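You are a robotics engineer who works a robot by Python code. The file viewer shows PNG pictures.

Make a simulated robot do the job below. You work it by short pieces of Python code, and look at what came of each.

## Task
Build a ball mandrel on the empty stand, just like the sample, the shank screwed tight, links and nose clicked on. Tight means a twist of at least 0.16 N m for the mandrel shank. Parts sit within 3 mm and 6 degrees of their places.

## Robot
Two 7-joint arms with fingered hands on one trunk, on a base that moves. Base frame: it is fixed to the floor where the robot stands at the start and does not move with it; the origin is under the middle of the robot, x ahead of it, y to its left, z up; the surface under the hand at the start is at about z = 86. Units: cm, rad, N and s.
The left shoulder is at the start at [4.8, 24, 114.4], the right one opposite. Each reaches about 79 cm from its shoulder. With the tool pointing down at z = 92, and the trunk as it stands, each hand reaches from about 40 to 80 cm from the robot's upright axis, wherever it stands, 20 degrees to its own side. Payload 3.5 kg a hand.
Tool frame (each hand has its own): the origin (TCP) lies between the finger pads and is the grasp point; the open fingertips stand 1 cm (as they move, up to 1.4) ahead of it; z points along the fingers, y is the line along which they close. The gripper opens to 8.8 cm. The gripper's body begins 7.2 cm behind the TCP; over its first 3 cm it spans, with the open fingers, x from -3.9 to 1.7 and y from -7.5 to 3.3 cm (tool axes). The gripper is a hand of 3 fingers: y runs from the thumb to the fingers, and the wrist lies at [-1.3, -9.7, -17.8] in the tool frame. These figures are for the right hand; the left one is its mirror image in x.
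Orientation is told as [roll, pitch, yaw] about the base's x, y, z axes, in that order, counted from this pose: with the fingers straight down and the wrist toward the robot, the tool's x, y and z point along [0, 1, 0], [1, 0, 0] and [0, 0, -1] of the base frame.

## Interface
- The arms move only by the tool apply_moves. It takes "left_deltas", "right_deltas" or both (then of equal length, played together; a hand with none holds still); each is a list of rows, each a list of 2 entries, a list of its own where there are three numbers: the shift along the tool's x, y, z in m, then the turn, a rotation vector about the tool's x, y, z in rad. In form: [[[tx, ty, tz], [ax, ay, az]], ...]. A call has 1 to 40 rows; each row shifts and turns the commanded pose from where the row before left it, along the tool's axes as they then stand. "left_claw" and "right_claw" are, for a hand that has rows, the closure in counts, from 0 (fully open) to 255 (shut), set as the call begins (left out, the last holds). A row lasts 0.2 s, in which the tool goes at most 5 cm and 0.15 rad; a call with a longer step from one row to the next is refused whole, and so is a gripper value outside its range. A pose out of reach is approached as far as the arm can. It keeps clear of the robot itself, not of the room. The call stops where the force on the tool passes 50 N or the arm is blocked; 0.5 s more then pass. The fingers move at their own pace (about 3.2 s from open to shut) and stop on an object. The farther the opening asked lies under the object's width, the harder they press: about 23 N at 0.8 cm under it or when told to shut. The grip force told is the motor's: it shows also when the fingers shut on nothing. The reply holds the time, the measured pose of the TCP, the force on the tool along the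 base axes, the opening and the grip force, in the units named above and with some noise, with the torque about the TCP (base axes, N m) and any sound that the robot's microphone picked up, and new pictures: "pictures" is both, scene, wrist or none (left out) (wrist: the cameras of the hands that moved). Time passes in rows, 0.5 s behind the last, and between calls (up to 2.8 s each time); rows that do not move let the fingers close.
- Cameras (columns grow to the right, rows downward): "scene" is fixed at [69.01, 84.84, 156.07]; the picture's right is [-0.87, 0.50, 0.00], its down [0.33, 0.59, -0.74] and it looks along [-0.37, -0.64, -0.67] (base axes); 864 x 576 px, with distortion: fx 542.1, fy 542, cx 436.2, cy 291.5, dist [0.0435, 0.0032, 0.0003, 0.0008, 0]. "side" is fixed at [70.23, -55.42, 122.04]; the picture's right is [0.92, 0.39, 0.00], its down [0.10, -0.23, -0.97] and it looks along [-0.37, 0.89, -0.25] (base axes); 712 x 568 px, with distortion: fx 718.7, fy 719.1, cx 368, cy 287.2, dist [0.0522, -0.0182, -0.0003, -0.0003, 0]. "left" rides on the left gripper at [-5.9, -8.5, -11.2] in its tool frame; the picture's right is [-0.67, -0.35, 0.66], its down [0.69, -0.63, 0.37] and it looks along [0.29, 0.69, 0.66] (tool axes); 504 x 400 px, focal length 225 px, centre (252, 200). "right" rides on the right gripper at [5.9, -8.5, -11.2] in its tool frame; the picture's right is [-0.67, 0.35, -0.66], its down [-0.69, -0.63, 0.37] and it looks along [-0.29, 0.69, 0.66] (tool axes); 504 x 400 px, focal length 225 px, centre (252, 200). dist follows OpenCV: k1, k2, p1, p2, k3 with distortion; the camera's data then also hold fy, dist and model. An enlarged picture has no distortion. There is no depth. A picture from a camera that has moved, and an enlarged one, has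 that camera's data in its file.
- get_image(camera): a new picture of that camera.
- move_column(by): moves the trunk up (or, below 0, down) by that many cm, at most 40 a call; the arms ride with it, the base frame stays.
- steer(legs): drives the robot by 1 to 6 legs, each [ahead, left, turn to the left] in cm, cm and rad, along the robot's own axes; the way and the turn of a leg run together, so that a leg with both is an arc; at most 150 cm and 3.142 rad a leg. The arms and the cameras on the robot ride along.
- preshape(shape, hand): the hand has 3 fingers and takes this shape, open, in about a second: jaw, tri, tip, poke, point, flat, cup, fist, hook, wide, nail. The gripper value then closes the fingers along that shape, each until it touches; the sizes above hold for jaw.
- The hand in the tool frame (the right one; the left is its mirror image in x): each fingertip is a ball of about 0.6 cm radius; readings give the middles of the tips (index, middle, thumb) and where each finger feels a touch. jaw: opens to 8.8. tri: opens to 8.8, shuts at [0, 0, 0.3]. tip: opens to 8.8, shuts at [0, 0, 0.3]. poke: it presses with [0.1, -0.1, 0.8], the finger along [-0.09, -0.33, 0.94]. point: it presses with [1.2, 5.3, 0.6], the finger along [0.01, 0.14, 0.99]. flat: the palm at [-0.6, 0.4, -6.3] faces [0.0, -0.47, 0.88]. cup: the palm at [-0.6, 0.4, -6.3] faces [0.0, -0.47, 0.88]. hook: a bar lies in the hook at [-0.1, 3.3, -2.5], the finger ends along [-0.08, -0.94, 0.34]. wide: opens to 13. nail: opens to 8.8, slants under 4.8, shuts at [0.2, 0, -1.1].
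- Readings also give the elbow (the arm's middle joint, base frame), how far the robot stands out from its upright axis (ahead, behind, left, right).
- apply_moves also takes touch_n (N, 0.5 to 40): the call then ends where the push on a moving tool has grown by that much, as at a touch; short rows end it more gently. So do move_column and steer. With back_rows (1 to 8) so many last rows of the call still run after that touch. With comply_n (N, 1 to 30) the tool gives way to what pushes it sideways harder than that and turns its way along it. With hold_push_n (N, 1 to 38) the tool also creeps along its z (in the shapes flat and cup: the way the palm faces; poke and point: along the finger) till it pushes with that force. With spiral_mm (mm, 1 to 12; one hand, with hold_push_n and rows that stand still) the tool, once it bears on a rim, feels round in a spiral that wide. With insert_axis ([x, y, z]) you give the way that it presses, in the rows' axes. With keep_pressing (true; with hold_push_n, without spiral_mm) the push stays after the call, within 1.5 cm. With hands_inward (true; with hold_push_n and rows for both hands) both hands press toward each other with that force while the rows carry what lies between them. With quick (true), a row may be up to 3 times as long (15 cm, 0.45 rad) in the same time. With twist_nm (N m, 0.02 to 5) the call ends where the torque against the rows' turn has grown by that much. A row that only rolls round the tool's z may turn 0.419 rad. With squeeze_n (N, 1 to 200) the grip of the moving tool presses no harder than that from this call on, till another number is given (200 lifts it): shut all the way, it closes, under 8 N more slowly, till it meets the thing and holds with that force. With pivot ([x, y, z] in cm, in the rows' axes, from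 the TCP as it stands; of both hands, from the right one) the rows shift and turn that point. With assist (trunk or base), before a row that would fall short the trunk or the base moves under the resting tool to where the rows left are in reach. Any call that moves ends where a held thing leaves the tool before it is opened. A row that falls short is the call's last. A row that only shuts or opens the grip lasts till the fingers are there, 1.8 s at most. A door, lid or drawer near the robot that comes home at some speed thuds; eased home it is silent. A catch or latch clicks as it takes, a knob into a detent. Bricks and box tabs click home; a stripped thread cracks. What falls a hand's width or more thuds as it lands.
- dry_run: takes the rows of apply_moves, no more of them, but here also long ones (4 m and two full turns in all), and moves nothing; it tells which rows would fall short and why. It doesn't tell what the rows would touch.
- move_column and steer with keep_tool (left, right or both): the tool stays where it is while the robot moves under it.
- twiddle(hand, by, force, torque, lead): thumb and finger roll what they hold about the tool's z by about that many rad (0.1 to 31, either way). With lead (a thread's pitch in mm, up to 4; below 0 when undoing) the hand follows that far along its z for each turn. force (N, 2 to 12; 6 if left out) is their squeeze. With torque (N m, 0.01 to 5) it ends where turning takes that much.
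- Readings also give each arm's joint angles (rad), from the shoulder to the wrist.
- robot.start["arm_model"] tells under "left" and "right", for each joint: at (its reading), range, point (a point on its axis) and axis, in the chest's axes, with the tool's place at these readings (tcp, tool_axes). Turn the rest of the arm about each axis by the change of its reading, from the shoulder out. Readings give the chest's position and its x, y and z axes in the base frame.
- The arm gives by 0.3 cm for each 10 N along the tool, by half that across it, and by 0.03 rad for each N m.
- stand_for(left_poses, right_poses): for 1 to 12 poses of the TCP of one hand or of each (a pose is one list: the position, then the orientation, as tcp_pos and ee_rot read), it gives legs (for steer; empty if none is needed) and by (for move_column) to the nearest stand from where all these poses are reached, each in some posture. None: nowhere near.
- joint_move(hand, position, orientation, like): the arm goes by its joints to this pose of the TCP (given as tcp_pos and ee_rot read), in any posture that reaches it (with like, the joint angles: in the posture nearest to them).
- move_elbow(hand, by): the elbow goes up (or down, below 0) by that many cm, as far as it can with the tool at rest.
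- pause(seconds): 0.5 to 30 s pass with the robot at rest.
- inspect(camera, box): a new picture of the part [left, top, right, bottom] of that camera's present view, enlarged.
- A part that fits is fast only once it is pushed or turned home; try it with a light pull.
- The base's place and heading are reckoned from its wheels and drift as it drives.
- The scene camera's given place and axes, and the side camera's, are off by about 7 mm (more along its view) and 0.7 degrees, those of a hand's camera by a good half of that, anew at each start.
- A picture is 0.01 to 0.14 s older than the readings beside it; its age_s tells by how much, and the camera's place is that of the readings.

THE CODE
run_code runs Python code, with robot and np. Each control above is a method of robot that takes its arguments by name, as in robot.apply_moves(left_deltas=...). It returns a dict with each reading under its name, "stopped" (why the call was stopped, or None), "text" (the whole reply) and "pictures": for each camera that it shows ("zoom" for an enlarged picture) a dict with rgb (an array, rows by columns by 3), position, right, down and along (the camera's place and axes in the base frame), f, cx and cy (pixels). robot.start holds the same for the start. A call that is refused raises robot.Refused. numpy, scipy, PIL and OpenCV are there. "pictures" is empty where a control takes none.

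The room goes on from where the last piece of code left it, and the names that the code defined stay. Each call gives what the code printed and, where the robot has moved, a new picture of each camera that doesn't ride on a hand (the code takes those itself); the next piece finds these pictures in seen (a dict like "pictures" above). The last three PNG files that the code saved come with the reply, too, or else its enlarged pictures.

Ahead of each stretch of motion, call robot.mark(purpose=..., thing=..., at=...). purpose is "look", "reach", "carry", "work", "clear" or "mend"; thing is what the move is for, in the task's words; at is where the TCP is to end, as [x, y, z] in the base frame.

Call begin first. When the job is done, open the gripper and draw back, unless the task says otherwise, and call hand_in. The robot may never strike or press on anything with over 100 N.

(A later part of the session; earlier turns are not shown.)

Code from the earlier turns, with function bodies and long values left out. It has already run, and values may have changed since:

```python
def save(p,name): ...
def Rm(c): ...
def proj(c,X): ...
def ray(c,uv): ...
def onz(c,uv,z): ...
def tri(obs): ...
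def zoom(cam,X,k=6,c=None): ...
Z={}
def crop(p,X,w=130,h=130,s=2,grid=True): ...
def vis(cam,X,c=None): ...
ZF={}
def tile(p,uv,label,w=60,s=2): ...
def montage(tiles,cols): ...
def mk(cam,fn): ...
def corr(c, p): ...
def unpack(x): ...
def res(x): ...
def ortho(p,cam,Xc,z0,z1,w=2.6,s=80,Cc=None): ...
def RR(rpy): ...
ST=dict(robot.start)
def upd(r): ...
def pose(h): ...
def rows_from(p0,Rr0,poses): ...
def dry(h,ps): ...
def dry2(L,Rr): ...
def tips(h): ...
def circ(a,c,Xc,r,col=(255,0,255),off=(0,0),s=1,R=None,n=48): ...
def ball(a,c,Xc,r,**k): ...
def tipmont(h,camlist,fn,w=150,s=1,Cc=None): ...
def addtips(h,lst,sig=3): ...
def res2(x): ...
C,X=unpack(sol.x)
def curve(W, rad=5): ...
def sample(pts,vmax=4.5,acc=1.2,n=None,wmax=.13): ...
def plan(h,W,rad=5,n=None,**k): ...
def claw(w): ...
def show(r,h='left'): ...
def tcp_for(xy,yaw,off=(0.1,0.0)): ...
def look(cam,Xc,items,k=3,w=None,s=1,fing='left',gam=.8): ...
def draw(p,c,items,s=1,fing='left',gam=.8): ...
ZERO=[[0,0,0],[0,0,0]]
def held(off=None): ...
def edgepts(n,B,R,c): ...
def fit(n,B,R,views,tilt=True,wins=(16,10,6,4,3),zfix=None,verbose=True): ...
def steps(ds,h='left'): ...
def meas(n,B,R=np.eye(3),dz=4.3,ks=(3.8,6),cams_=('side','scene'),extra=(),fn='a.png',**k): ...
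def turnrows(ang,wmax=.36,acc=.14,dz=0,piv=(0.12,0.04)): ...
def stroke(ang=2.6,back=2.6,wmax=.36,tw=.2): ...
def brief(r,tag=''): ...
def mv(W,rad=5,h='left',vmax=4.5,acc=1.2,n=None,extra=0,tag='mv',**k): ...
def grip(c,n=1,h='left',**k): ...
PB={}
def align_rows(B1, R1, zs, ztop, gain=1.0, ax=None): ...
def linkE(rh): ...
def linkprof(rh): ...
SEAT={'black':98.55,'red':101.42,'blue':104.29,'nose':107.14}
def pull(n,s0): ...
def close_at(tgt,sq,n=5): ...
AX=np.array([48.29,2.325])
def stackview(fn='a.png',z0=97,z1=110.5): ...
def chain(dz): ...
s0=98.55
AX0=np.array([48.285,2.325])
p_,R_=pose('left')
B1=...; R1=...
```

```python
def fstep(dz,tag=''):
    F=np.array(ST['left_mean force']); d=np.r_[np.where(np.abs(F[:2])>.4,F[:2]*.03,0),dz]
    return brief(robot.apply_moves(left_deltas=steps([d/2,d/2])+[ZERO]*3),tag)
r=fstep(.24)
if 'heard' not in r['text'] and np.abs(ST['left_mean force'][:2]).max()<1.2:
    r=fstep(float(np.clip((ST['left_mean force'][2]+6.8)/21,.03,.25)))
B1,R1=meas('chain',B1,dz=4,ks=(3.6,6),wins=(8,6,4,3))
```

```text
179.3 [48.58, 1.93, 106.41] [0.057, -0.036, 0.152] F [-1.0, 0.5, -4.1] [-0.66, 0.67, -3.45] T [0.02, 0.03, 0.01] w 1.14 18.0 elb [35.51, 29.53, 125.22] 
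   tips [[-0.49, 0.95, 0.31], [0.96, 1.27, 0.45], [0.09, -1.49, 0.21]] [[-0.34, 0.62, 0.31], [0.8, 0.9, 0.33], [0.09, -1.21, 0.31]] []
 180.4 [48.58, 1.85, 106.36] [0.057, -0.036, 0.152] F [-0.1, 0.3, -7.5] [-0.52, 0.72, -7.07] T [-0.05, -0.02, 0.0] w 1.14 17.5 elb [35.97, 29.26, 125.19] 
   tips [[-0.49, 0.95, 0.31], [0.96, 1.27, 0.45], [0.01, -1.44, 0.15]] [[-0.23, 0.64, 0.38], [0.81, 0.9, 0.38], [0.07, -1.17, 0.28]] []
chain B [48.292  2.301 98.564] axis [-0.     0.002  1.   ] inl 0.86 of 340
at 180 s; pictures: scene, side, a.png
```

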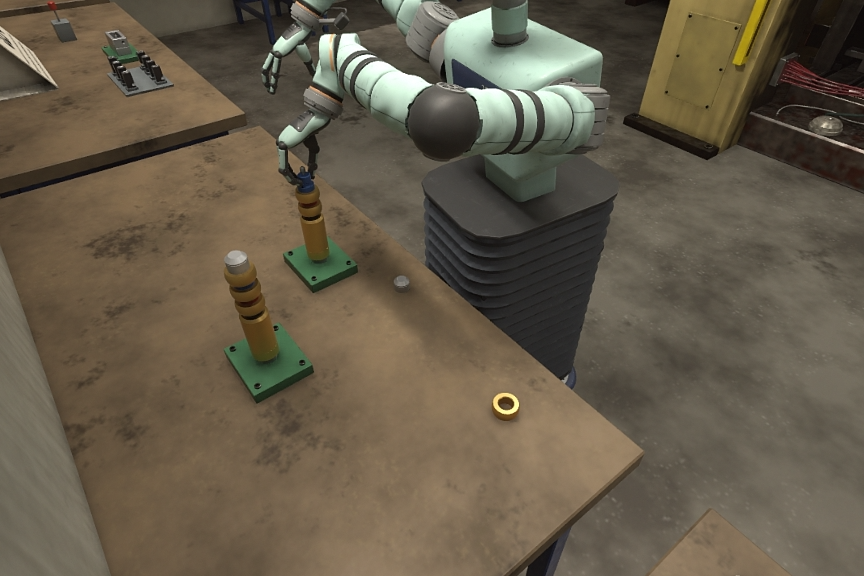

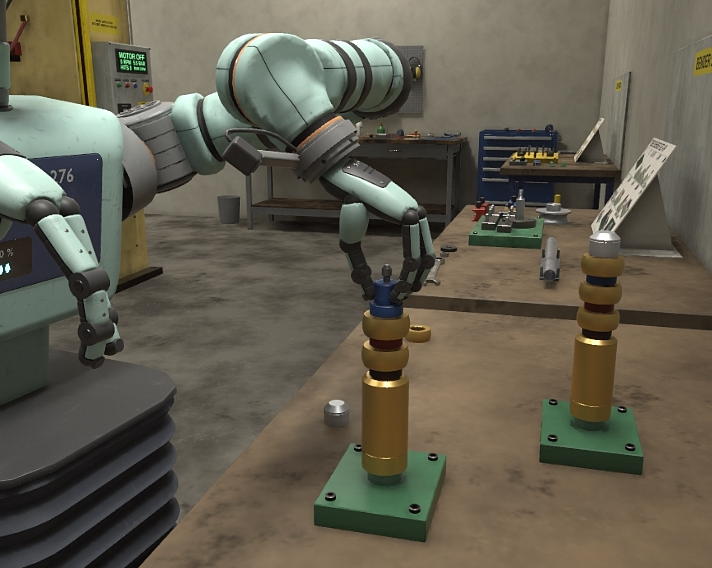

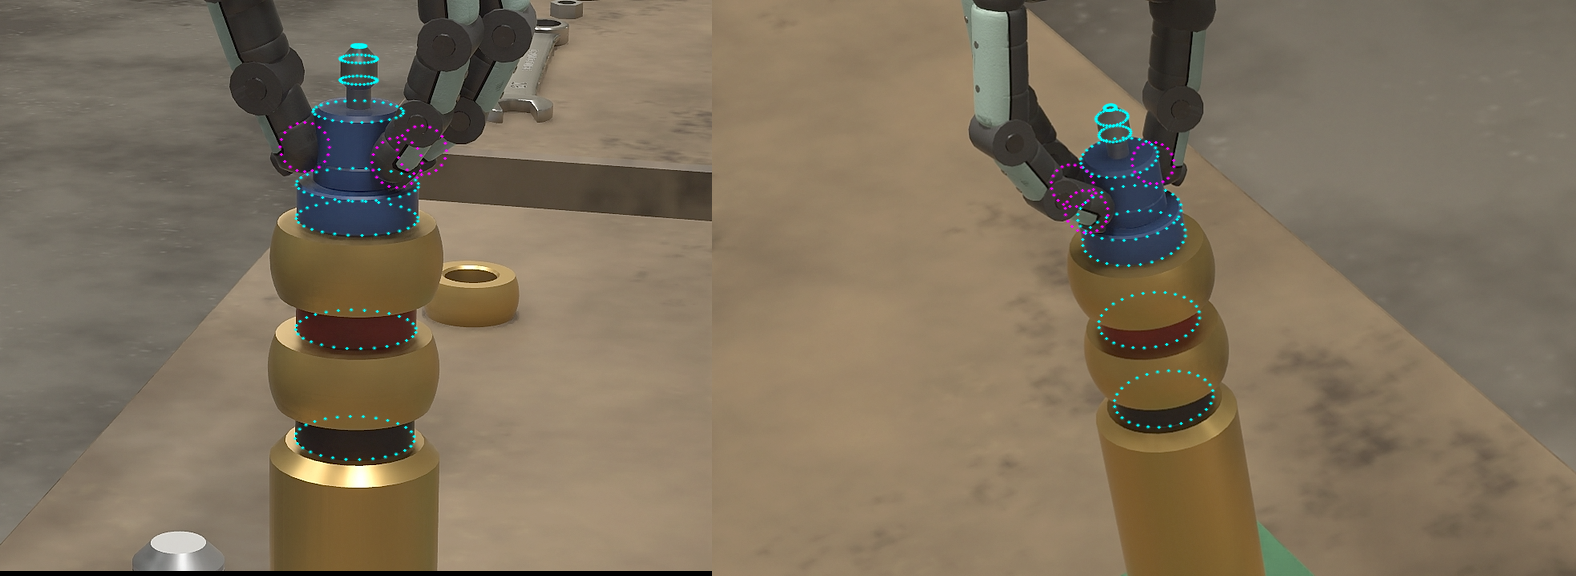

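```python
CH=B1.copy(); BL=np.array([48.294,2.33,104.303])
p_,R_=pose('left'); y_=ST['left_ee_rot'][2]
robot.mark(purpose='clear',thing='blue link',at=[*map(float,p_)])
r=brief(robot.apply_moves(left_deltas=steps([[0,0,-.16]]*2)))
r=grip(claw(3.8))
B1,R1=meas('chain',B1,dz=4,ks=(3.6,6),wins=(8,6,4,3),fn='b.png')
assert 'heard' not in r['text'] and B1[2]<98.58
p_,R_=pose('left')
YW=0.0; g=tcp_for(PB['ballC'],YW,(.1,-.22))
robot.mark(purpose='reach',thing='ball',at=[*map(float,g),87.2])
r=mv([[*(p_[:2]+[0,.1]),113,y_],[47.5,16,111,0],[*g,98,YW],[*g,87.25,YW]],rad=[3.2,7,6],left_claw=claw(5.9))
a,p,c=look('left',PB['ballC']+[0,0,1],[('ball',PB['ballC'])],s=2,k=3); save(a,'a.png'); print(g)
```

```text
181.0 [48.48, 2.03, 106.48] [0.056, -0.039, 0.154] F [1.1, 0.1, -1.0]  T [-0.02, -0.01, -0.01] w 1.14 18.0 elb [35.81, 29.44, 125.2] 
   tips [[-0.49, 0.95, 0.31], [0.96, 1.27, 0.45], [0.01, -1.44, 0.15]] [[-0.36, 0.7, 0.31], [0.76, 0.92, 0.47], [0.16, -1.17, 0.19]] []
grip 183.2 [48.49, 1.99, 106.59] [0.057, -0.036, 0.154] F [0.5, -0.4, -0.2] [0.24, 0.22, -1.15] T [-0.02, -0.01, 0.0] w 3.72 0.1 elb [35.77, 29.42, 125.26] 
   tips [[-0.51, 2.48, 0.45], [0.86, 2.52, 0.44], [0.09, -2.63, 0.23]] None []
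chain B [48.29   2.304 98.56 ] axis [-0.     0.001  1.   ] inl 0.90 of 348
mv 188.2 [36.58, 48.44, 86.96] [0.005, 0.001, -0.005] F [-1.1, -0.2, 0.7]  T [0.02, 0.0, 0.08] w 5.92 0.0 elb [6.16, 52.14, 125.29] 
   tips [[-0.44, 3.48, 0.36], [0.86, 3.52, 0.3], [-0.05, -3.67, 0.18]] [None, [0.65, 3.59, 1.06], None] []
[36.125 48.47 ]
at 188 s; pictures: scene, side, b.png, a.png
```

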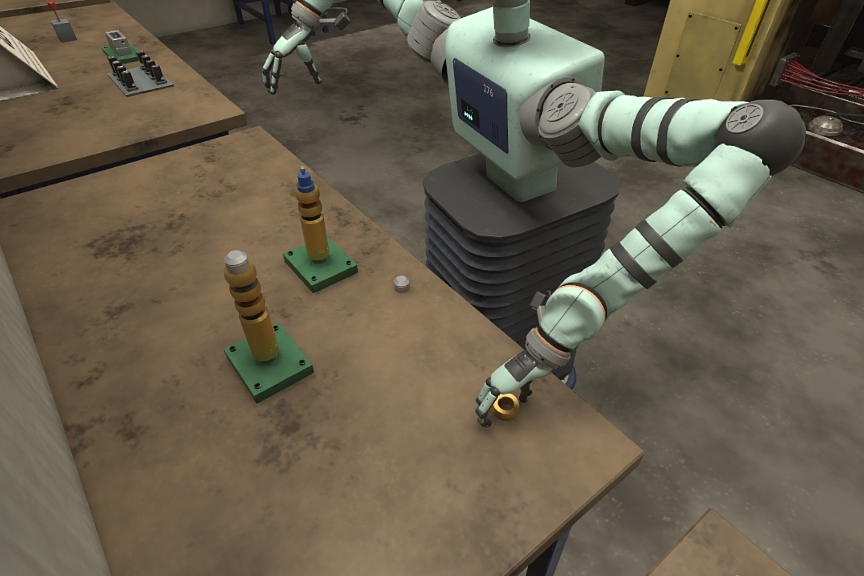

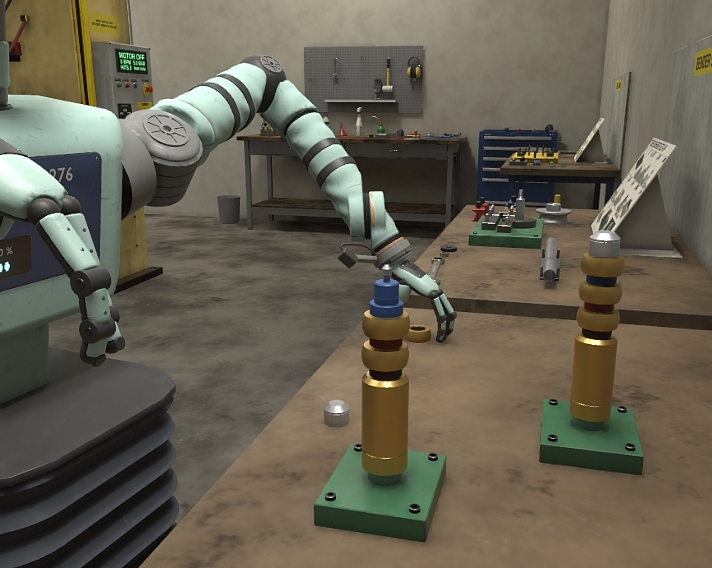

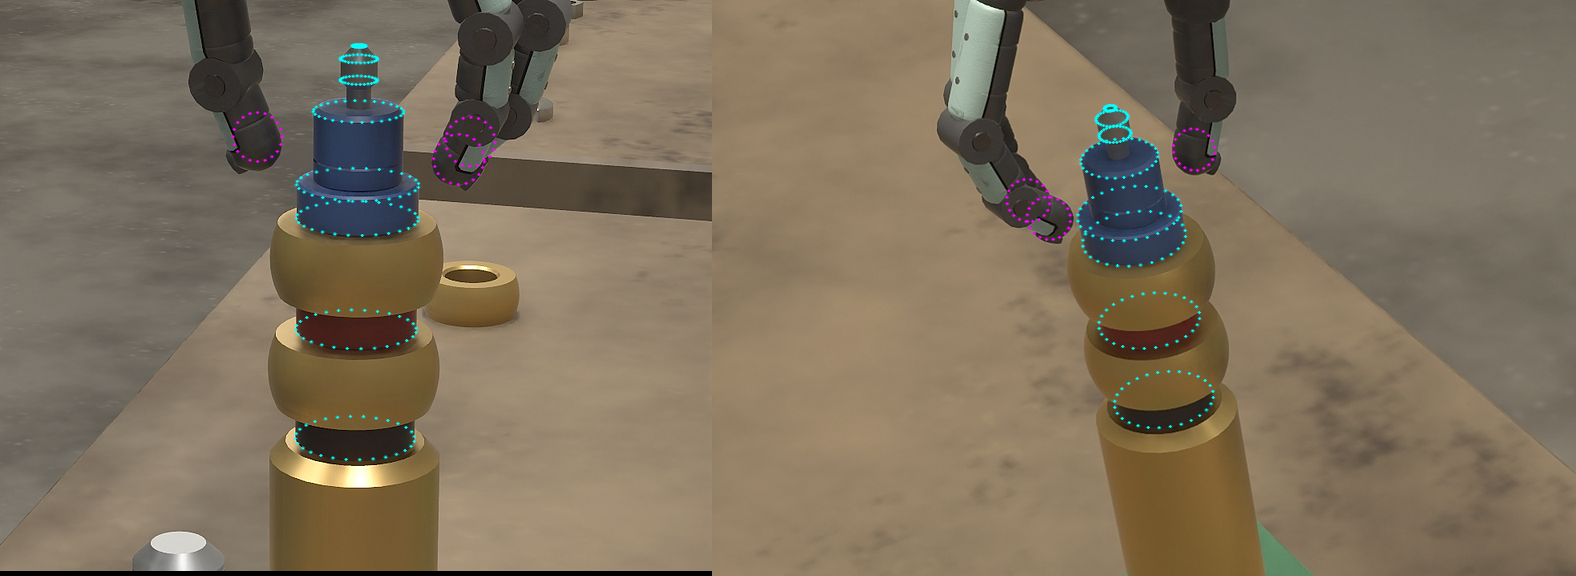

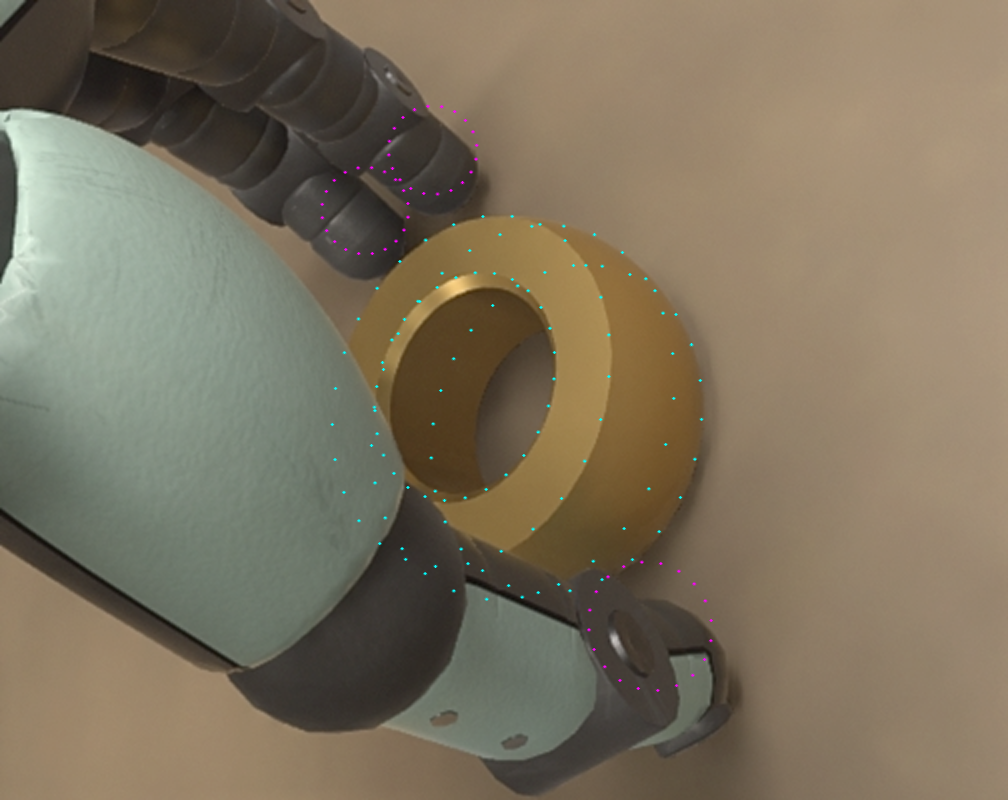

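```python
r=close_at([g[0]+.15,g[1],87.27],12,n=6)
B1,R1=meas('ball',PB['ballC'],dz=1.5,ks=(3,6),cams_=('left','scene'),wins=(16,10,6,4,3),fn='b.png')
assert R1[2,2]>.99 and 3<ST['left_grip_width']<4.2 and all(r.get('left_touch') or [None])
p_,R_=pose('left'); OFF=R_.T@(B1-p_); print(OFF); OFF=np.array([.08,-.15,p_[2]-86.0])
YP=.1; t=tcp_for(AX,YP,OFF[:2])
robot.mark(purpose='carry',thing='ball',at=[*map(float,t),106.5])
r=mv([[*p_[:2],98,YW],[t[0]-1,t[1]+14,113.5,YP],[*t,114.2,YP],[*t,109.2+OFF[2],YP]],rad=[6,6,3.3])
B,RB=held(); print(B)
B1,R1=meas('ball',B,dz=0,ks=(6,6),extra=[('blue',BL)])
```

```text
close 189.9 [36.05, 48.51, 87.2] [0.003, 0.003, -0.005] F [-0.2, 1.0, -0.1] [0.06, -0.2, -0.07] T [0.03, 0.0, 0.01] w 3.53 12.1 elb [6.12, 52.17, 125.47] 
   tips [[-0.41, 2.38, 0.28], [1.07, 2.3, 0.35], [0.06, -2.54, 0.15]] [[-0.34, 2.05, 0.26], [0.89, 2.07, 0.35], [-0.05, -2.0, 0.12]] []
ball B [35.867 48.61  85.962] axis [-0.    -0.003  1.   ] inl 0.83 of 257
[ 0.095 -0.18   1.239]
mv 194.6 [48.36, 2.34, 110.54] [0.001, -0.003, 0.104] F [0.2, -0.5, -1.7]  T [0.02, 0.0, 0.0] w 3.5 11.8 elb [35.2, 31.24, 125.2] 
   tips [[-0.41, 2.38, 0.28], [0.89, 2.32, 0.29], [-0.11, -2.54, 0.24]] [[-0.46, 2.07, 0.27], [0.72, 2.02, 0.25], [-0.12, -2.04, 0.26]] []
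[ 48.206   2.406 109.34 ]
ball B [ 48.371   2.347 109.352] axis [-0.014  0.015  1.   ] inl 0.96 of 289
at 195 s; pictures: scene, side, b.png, a.png
```

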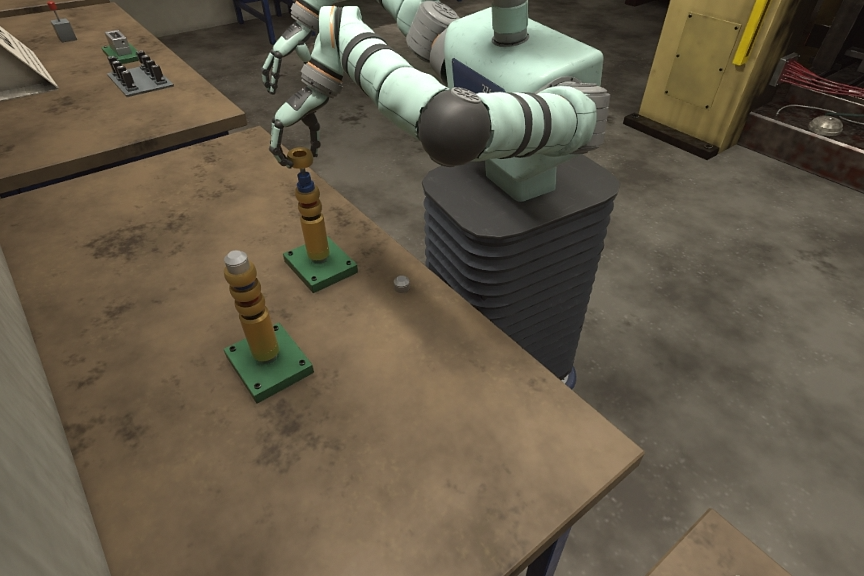

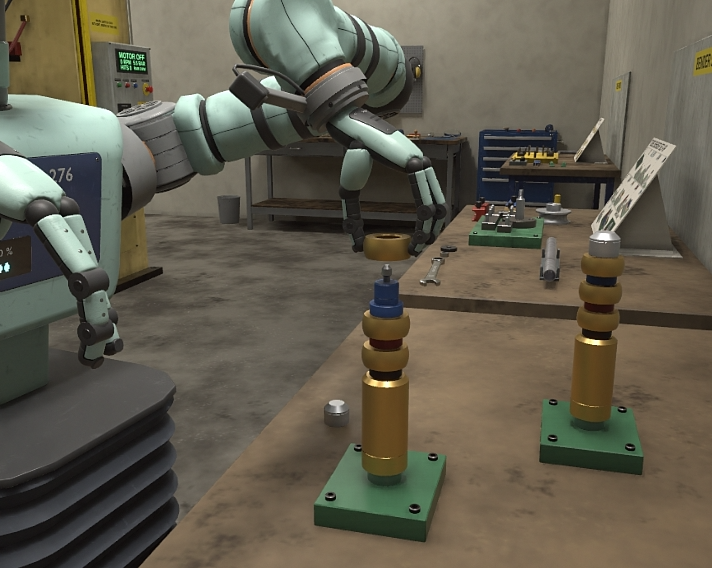

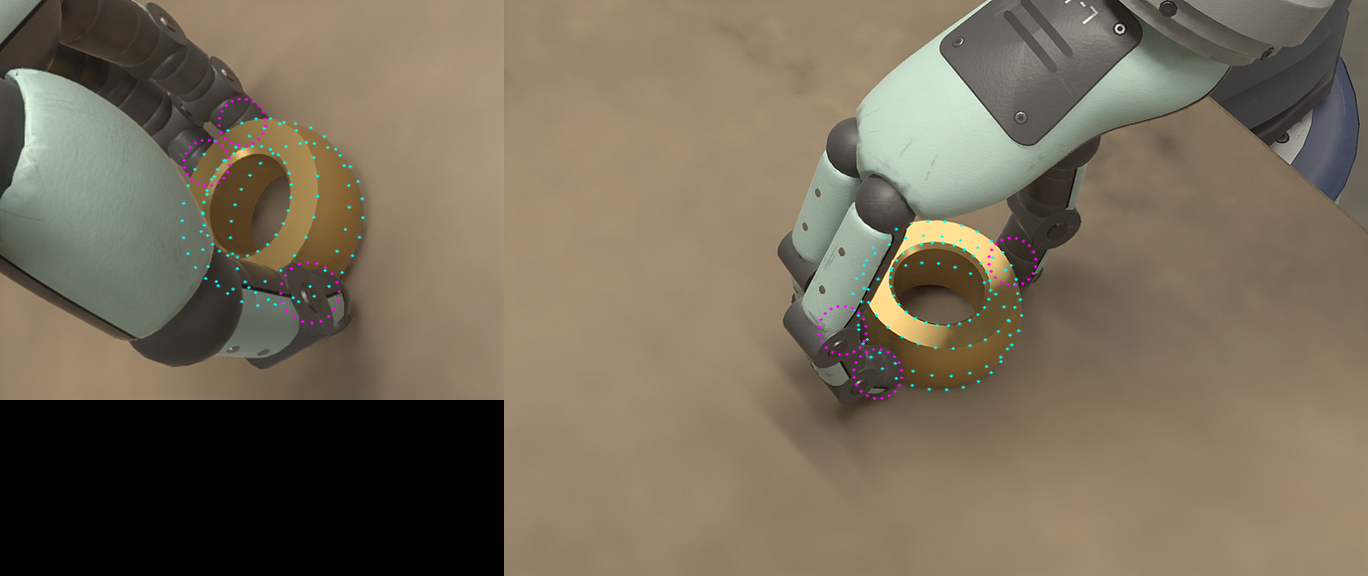

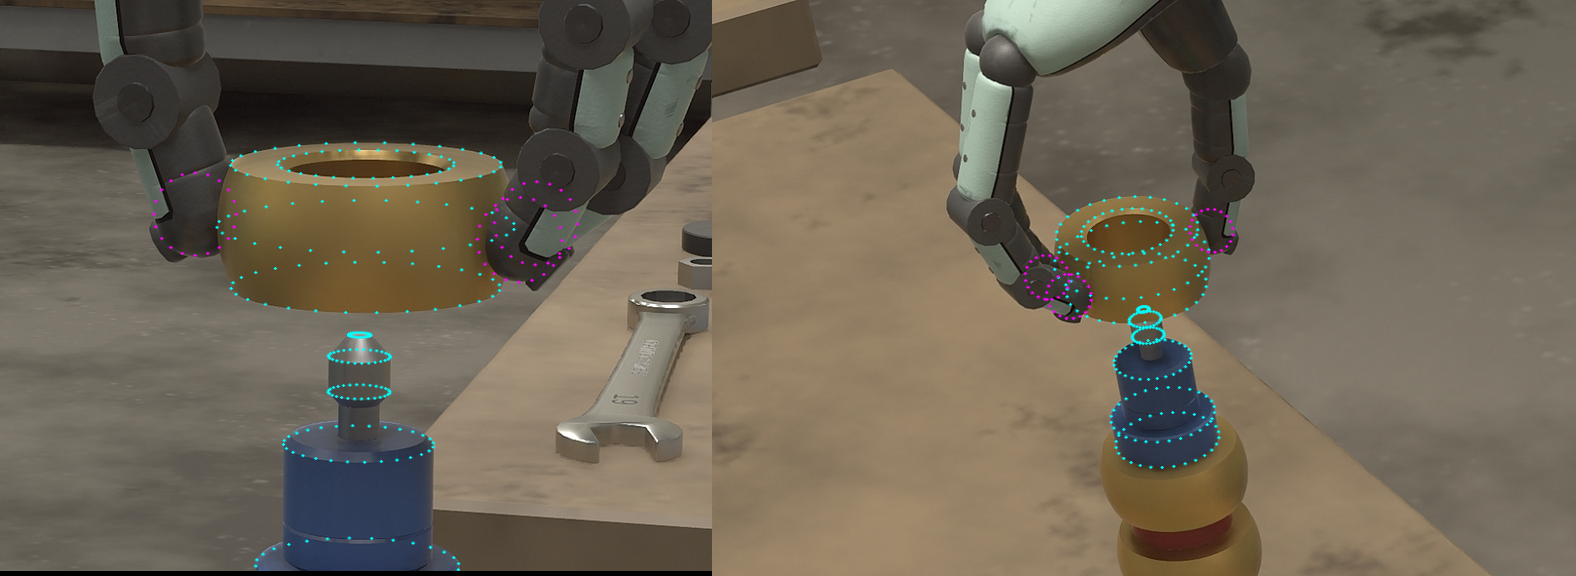

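```python
s0=105.25; AX=np.array([48.292,2.322])
r=brief(robot.apply_moves(left_deltas=align_rows(B1,R1,s0+np.array([2.45,2.15]),s0+3.0)))
B1,R1=meas('ball',np.r_[AX,s0+2.2],dz=0,ks=(6,6),fn='b.png')
assert np.linalg.norm(B1[:2]-AX)<.2
r=brief(robot.apply_moves(left_deltas=align_rows(B1,R1,s0+np.array([1.5,1.15,.8,.5,.25,.05,-.08]),s0+1.85,gain=.5),touch_n=3))
B1,R1=meas('ball',np.r_[AX,ST['left_tcp_pos'][2]-1.2],dz=0,ks=(6,6))
```

```text
195.7 [48.33, 2.3, 108.62] [0.011, 0.01, 0.103] F [-0.5, 0.1, -2.6]  T [0.01, -0.03, -0.02] w 3.5 11.5 elb [35.54, 30.92, 123.61] 
   tips [[-0.41, 2.38, 0.28], [0.89, 2.32, 0.29], [-0.11, -2.54, 0.24]] [[-0.33, 2.14, 0.27], [0.73, 2.01, 0.3], [-0.04, -2.15, 0.23]] []
ball B [ 48.301   2.239 107.391] axis [0.002 0.006 1.   ] inl 0.94 of 283
 198.3 [48.32, 2.36, 106.43] [0.02, 0.005, 0.104] F [1.0, -0.6, -0.6]  T [0.01, 0.0, -0.02] w 3.53 12.3 elb [36.01, 31.01, 122.34] 
   tips [[-0.41, 2.38, 0.28], [0.89, 2.32, 0.29], [-0.09, -2.52, 0.16]] [[-0.38, 2.18, 0.34], [0.73, 2.01, 0.35], [0.07, -2.14, 0.23]] ["stopped in row 9 (left hand): the force on the tool changed by as much as was asked; the commanded pose now lies on the row's line, as far along as the tool got"]
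ball B [ 48.231   2.358 105.257] axis [0.003 0.    1.   ] inl 0.90 of 272
at 198 s; pictures: scene, side, b.png, a.png
```

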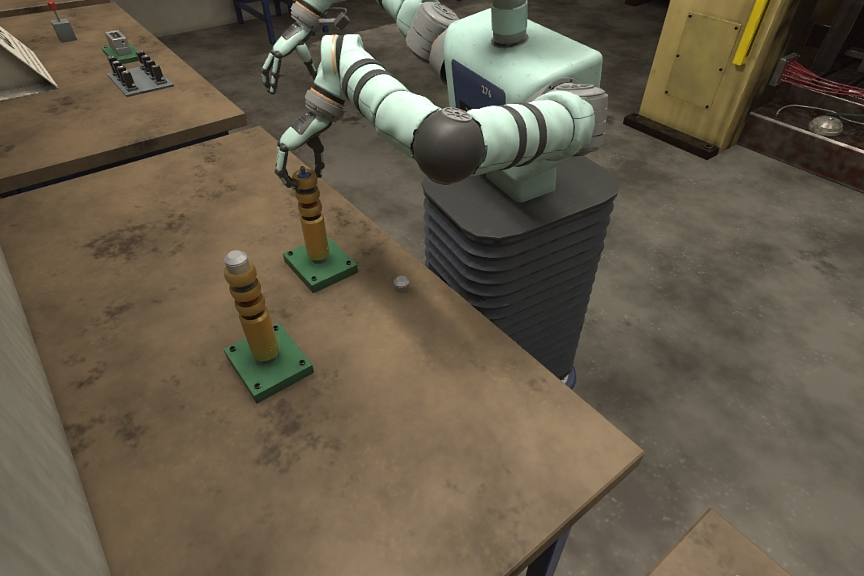

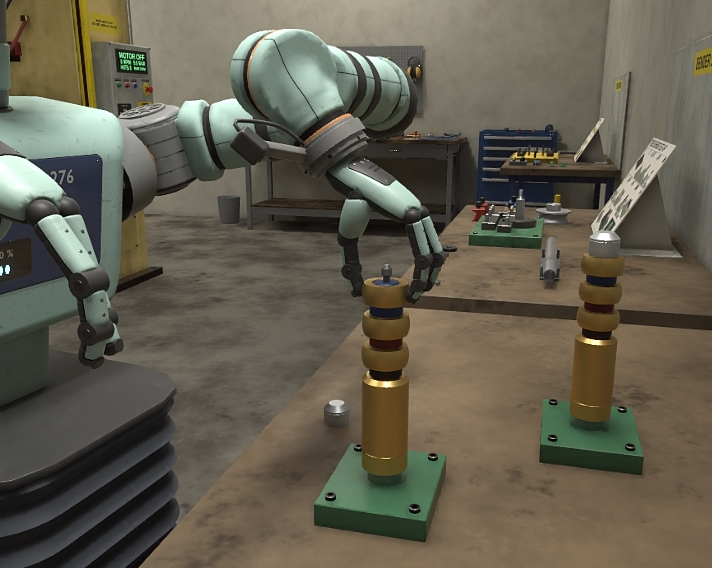

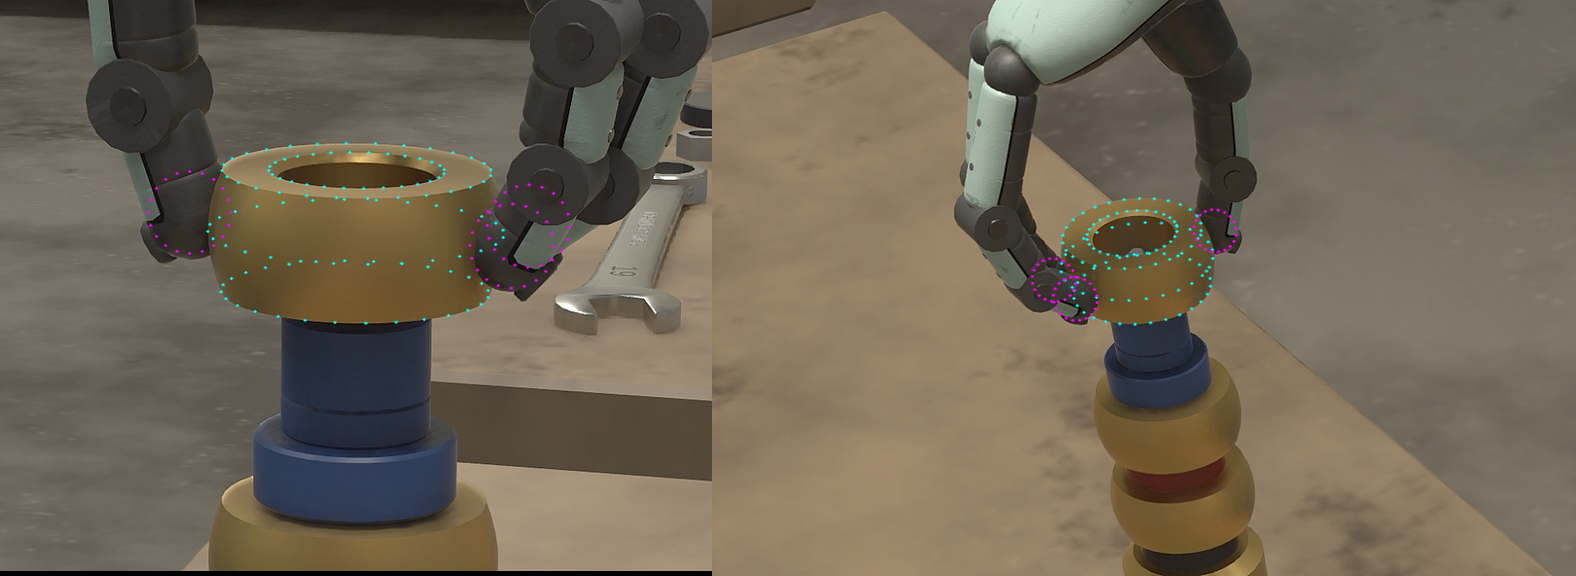

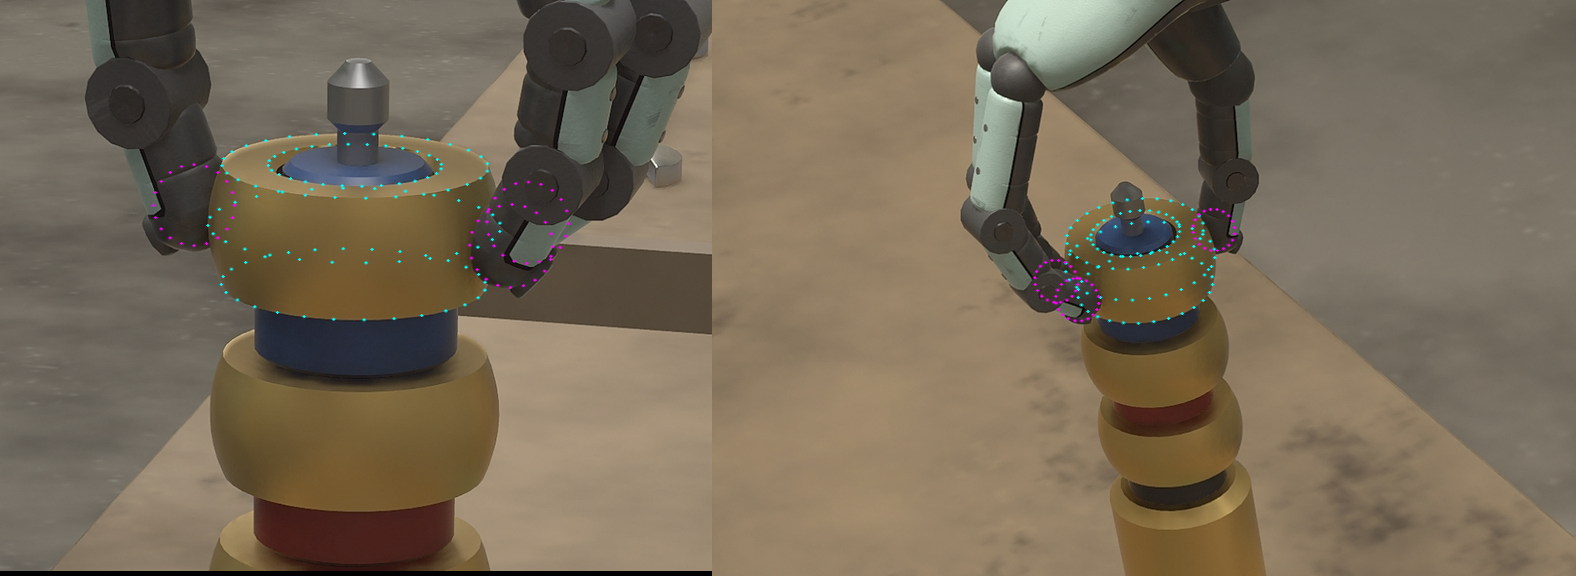

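```python
BC=B1.copy()
p_,R_=pose('left'); y_=ST['left_ee_rot'][2]
for YW in (-.5,-.75,-1.0,-1.2):
    g=tcp_for(PB['nose'],YW,(.1,-.22)); YP=-.1; t=tcp_for(AX,YP,(.1,-.2))
    W1=[[*p_[:2],112.5,y_],[42.5,11,110,(y_+2*YW)/3],[*g,96,YW],[*g,87.4,YW]]
    rows,Q=plan('left',W1,[3.2,5,5])
    Q2=sample(curve([Q[-1],[*g,96,YW],[43.5,9.5,113,(YP+YW)/2],[*t,114,YP],[*t,110.5,YP]],[5,4,3]))
    r2=rows_from(Q[-1,:3],RR([0,0,YW]),[(q[:3],RR([0,0,q[3]])) for q in Q2])
    print(YW,len(rows),len(r2),robot.dry_run(left_deltas=(rows+r2)[:40])['text'].split('\n')[0])
```

```text
-0.5 13 13 left hand would fall short: row 10 (row 10: joint 4, 6 at its end (1 is at the shoulder); short by 4.1 cm and 0.017 rad; another posture of the arm reaches the last pose; with assist the robot looks for a place from which the rows are in reach)
-0.75 15 13 every row is in reach
-1.0 16 14 every row is in reach
-1.2 17 15 every row is in reach
at 198 s; pictures: scene, side
```

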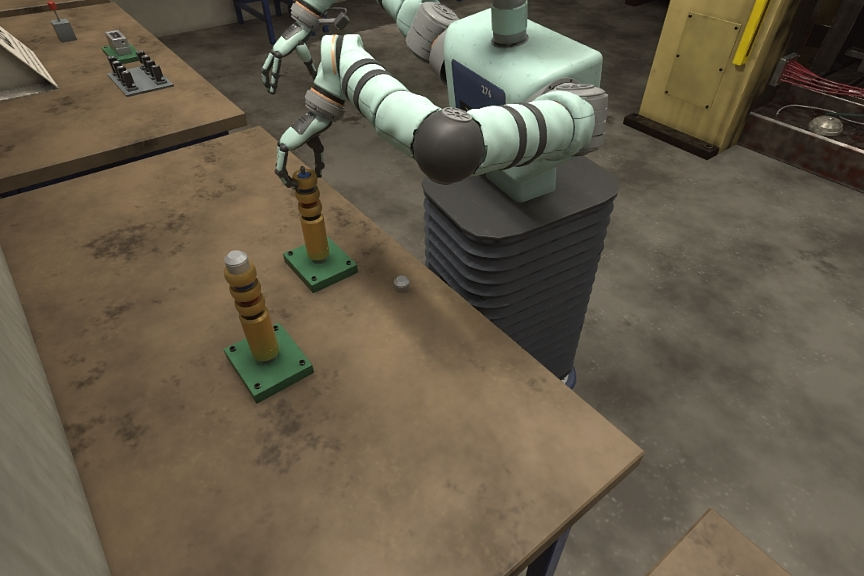

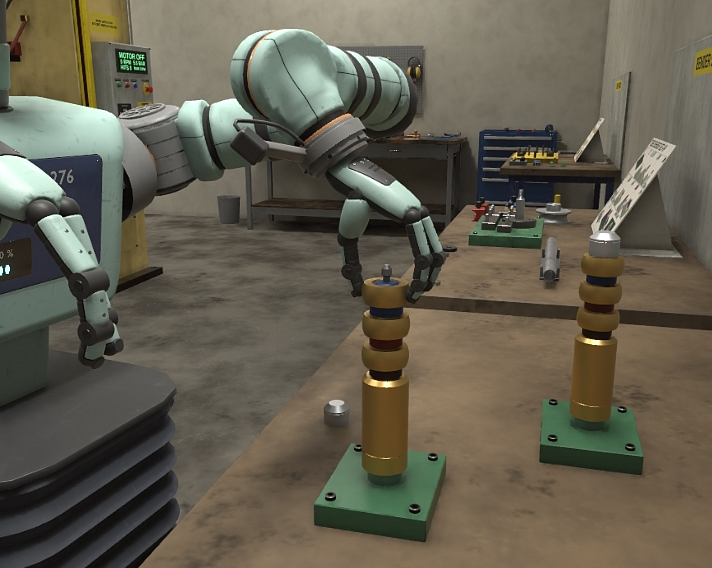

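```python
robot.mark(purpose='clear',thing='ball',at=[*map(float,p_)])
r=grip(claw(5.4))
assert 'heard' not in r['text']
p_,R_=pose('left')
YW=-.95; g=tcp_for(PB['nose'],YW,(.1,-.2))
robot.mark(purpose='reach',thing='nose',at=[*map(float,g),87.45])
r=mv([[*p_[:2],112.8,y_],[42.5,11,110.5,(y_+2*YW)/3],[*g,96,YW],[*g,87.5,YW]],[3.2,5,5])
a,p,c=look('left',PB['nose']+[0,0,1],[('nose',PB['nose'])],s=2,k=3); save(a,'a.png'); print(g)
a,p,c=look('side',PB['nose']+[0,0,2],[('nose',PB['nose'])],k=6); save(a,'c.png')
B1,R1=meas('chain',CH,dz=4,ks=(3.6,6),wins=(6,4,3),fn='b.png')
```

```text
grip 199.5 [48.28, 2.38, 106.45] [0.017, 0.006, 0.104] F [-0.3, -0.6, 0.6] [0.49, -0.27, -0.28] T [0.03, -0.03, 0.02] w 5.28 0.0 elb [36.01, 31.01, 122.34] 
   tips [[-0.48, 3.29, 0.34], [0.89, 3.21, 0.24], [-0.09, -3.42, 0.23]] None []
mv 203.6 [37.03, 15.54, 87.35] [0.001, 0.004, -0.953] F [-0.2, -0.8, 0.2]  T [-0.01, 0.0, 0.0] w 5.33 0.1 elb [17.18, 47.49, 98.59] 
   tips [[-0.48, 3.29, 0.34], [0.89, 3.21, 0.24], [-0.07, -3.41, 0.2]] None []
[37.061 15.573]
chain B [48.288  2.303 98.552] axis [0.    0.001 1.   ] inl 0.83 of 282
at 204 s; pictures: scene, side, a.png, c.png, b.png
```

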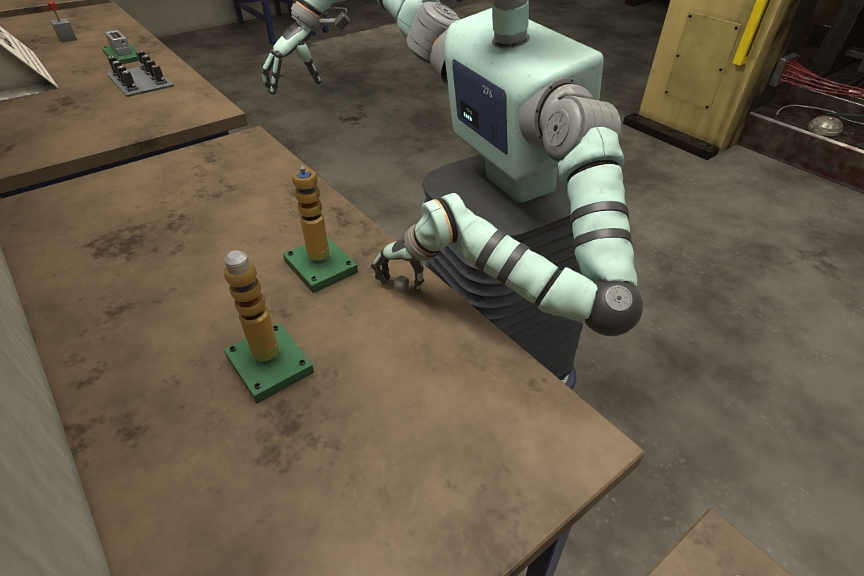

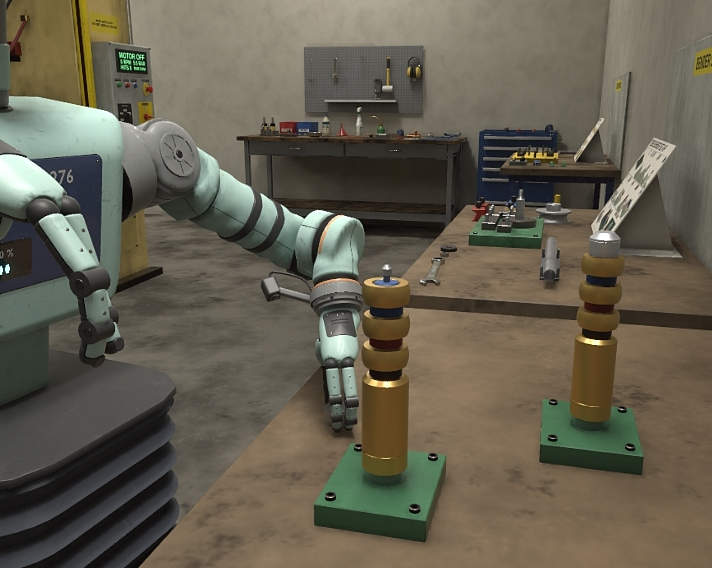

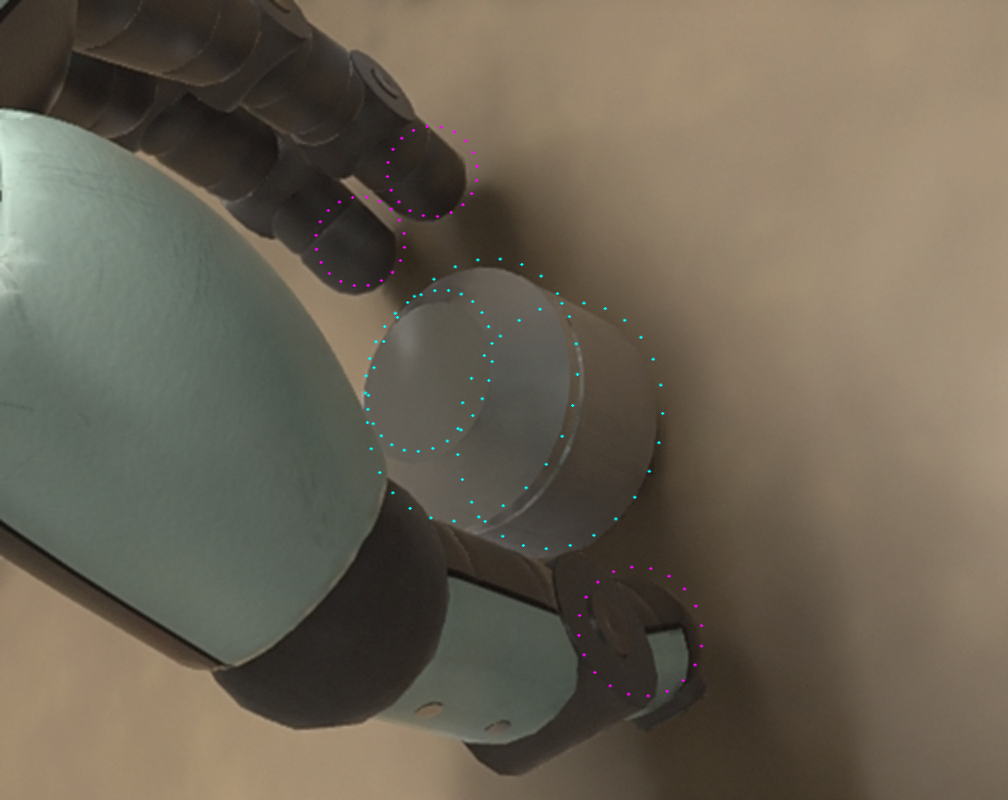

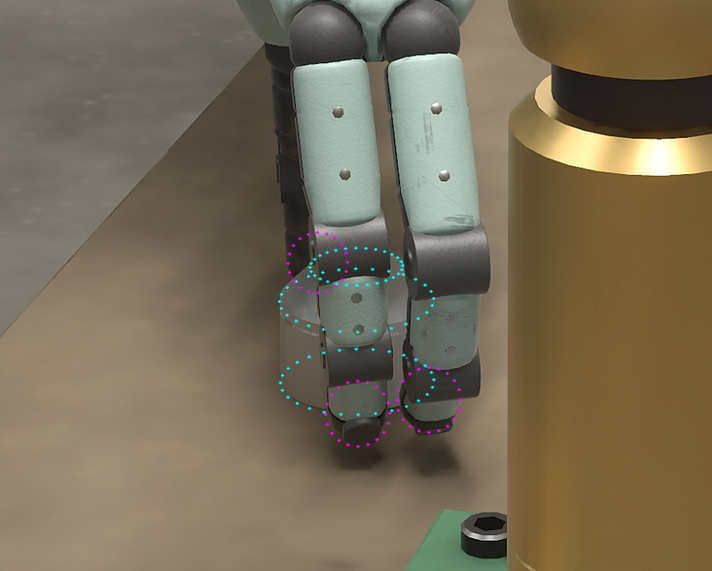

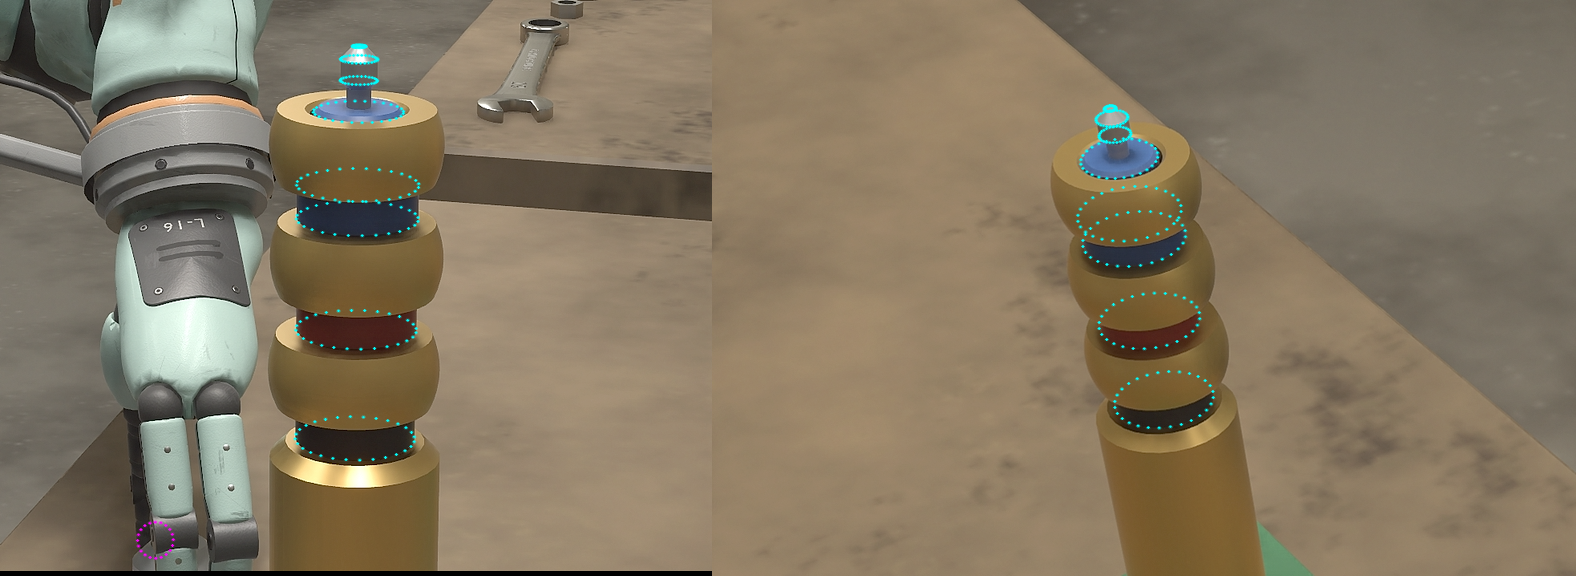

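```python
r=grip(255,squeeze_n=15)
B1,R1=meas('nose',PB['nose'],dz=1.5,ks=(3,6),cams_=('left','scene'),wins=(10,6,4,3),fn='b.png')
assert 1.8<ST['left_grip_width']<3.1 and all(r.get('left_touch') or [None])
p_,R_=pose('left'); print(R_.T@(B1-p_)); OFF=np.array([.1,-.15,p_[2]-86.0])
SEAT['nose']=107.14
YP=0.0; t=tcp_for(AX,YP,OFF[:2])
robot.mark(purpose='carry',thing='nose',at=[*map(float,t),108.5])
r=mv([[*p_[:2],96,YW],[43,10.5,113,(YP+YW*1.3)/2.3],[*t,114.2,YP],[*t,109.2+OFF[2],YP]],[5,4,3])
B,RB=held(); print(B)
B1,R1=meas('nose',B,dz=0,ks=(6,6),extra=[('blue',BL)])
fit('nose',PB['nose'],np.eye(3),[(Z['nose',k],corr(Z['nose',k],C[k])) for k in ('side','scene')],wins=(4,3))
NS,_=fit('nose',np.r_[X['samp'][:2],107.1],np.eye(3),[(ZF['samp',k],corr(ZF['samp',k],C[k])) for k in ('side','scene')],wins=(6,4,3))
```

```text
grip 205.6 [37.02, 15.54, 87.34] [0.001, 0.004, -0.953] F [-0.5, 0.5, -0.9] [-0.01, -0.13, 0.07] T [0.0, 0.01, 0.02] w 2.28 15.0 elb [17.18, 47.49, 98.59] 
   tips [[-0.43, 1.61, 0.31], [0.89, 1.59, 0.27], [0.0, -1.9, 0.22]] [[-0.34, 1.29, 0.34], [0.69, 1.31, 0.28], [-0.05, -1.64, 0.2]] []
nose B [37.122 15.891 86.095] axis [-0.002 -0.027  1.   ] inl 0.72 of 152
[ 0.285 -0.222  1.247]
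mv 209.7 [48.51, 2.57, 110.81] [-0.005, 0.0, -0.002] F [0.1, -0.1, -0.8]  T [0.02, -0.01, -0.02] w 2.17 14.4 elb [35.5, 32.52, 124.0] 
   tips [[-0.43, 1.61, 0.31], [0.89, 1.59, 0.27], [0.08, -1.91, 0.2]] [[-0.44, 1.24, 0.2], [0.7, 1.3, 0.31], [0.18, -1.61, 0.22]] []
[ 48.36    2.664 109.47 ]
nose B [ 48.372   2.534 109.312] axis [-0.018  0.049  0.999] inl 0.58 of 171
nose B [37.03  15.798 86.006] axis [-0.003 -0.005  1.   ] inl 0.81 of 177
nose B [ 64.68   21.745 107.121] axis [-0.    -0.004  1.   ] inl 0.74 of 170
at 210 s; pictures: scene, side, b.png, a.png
```

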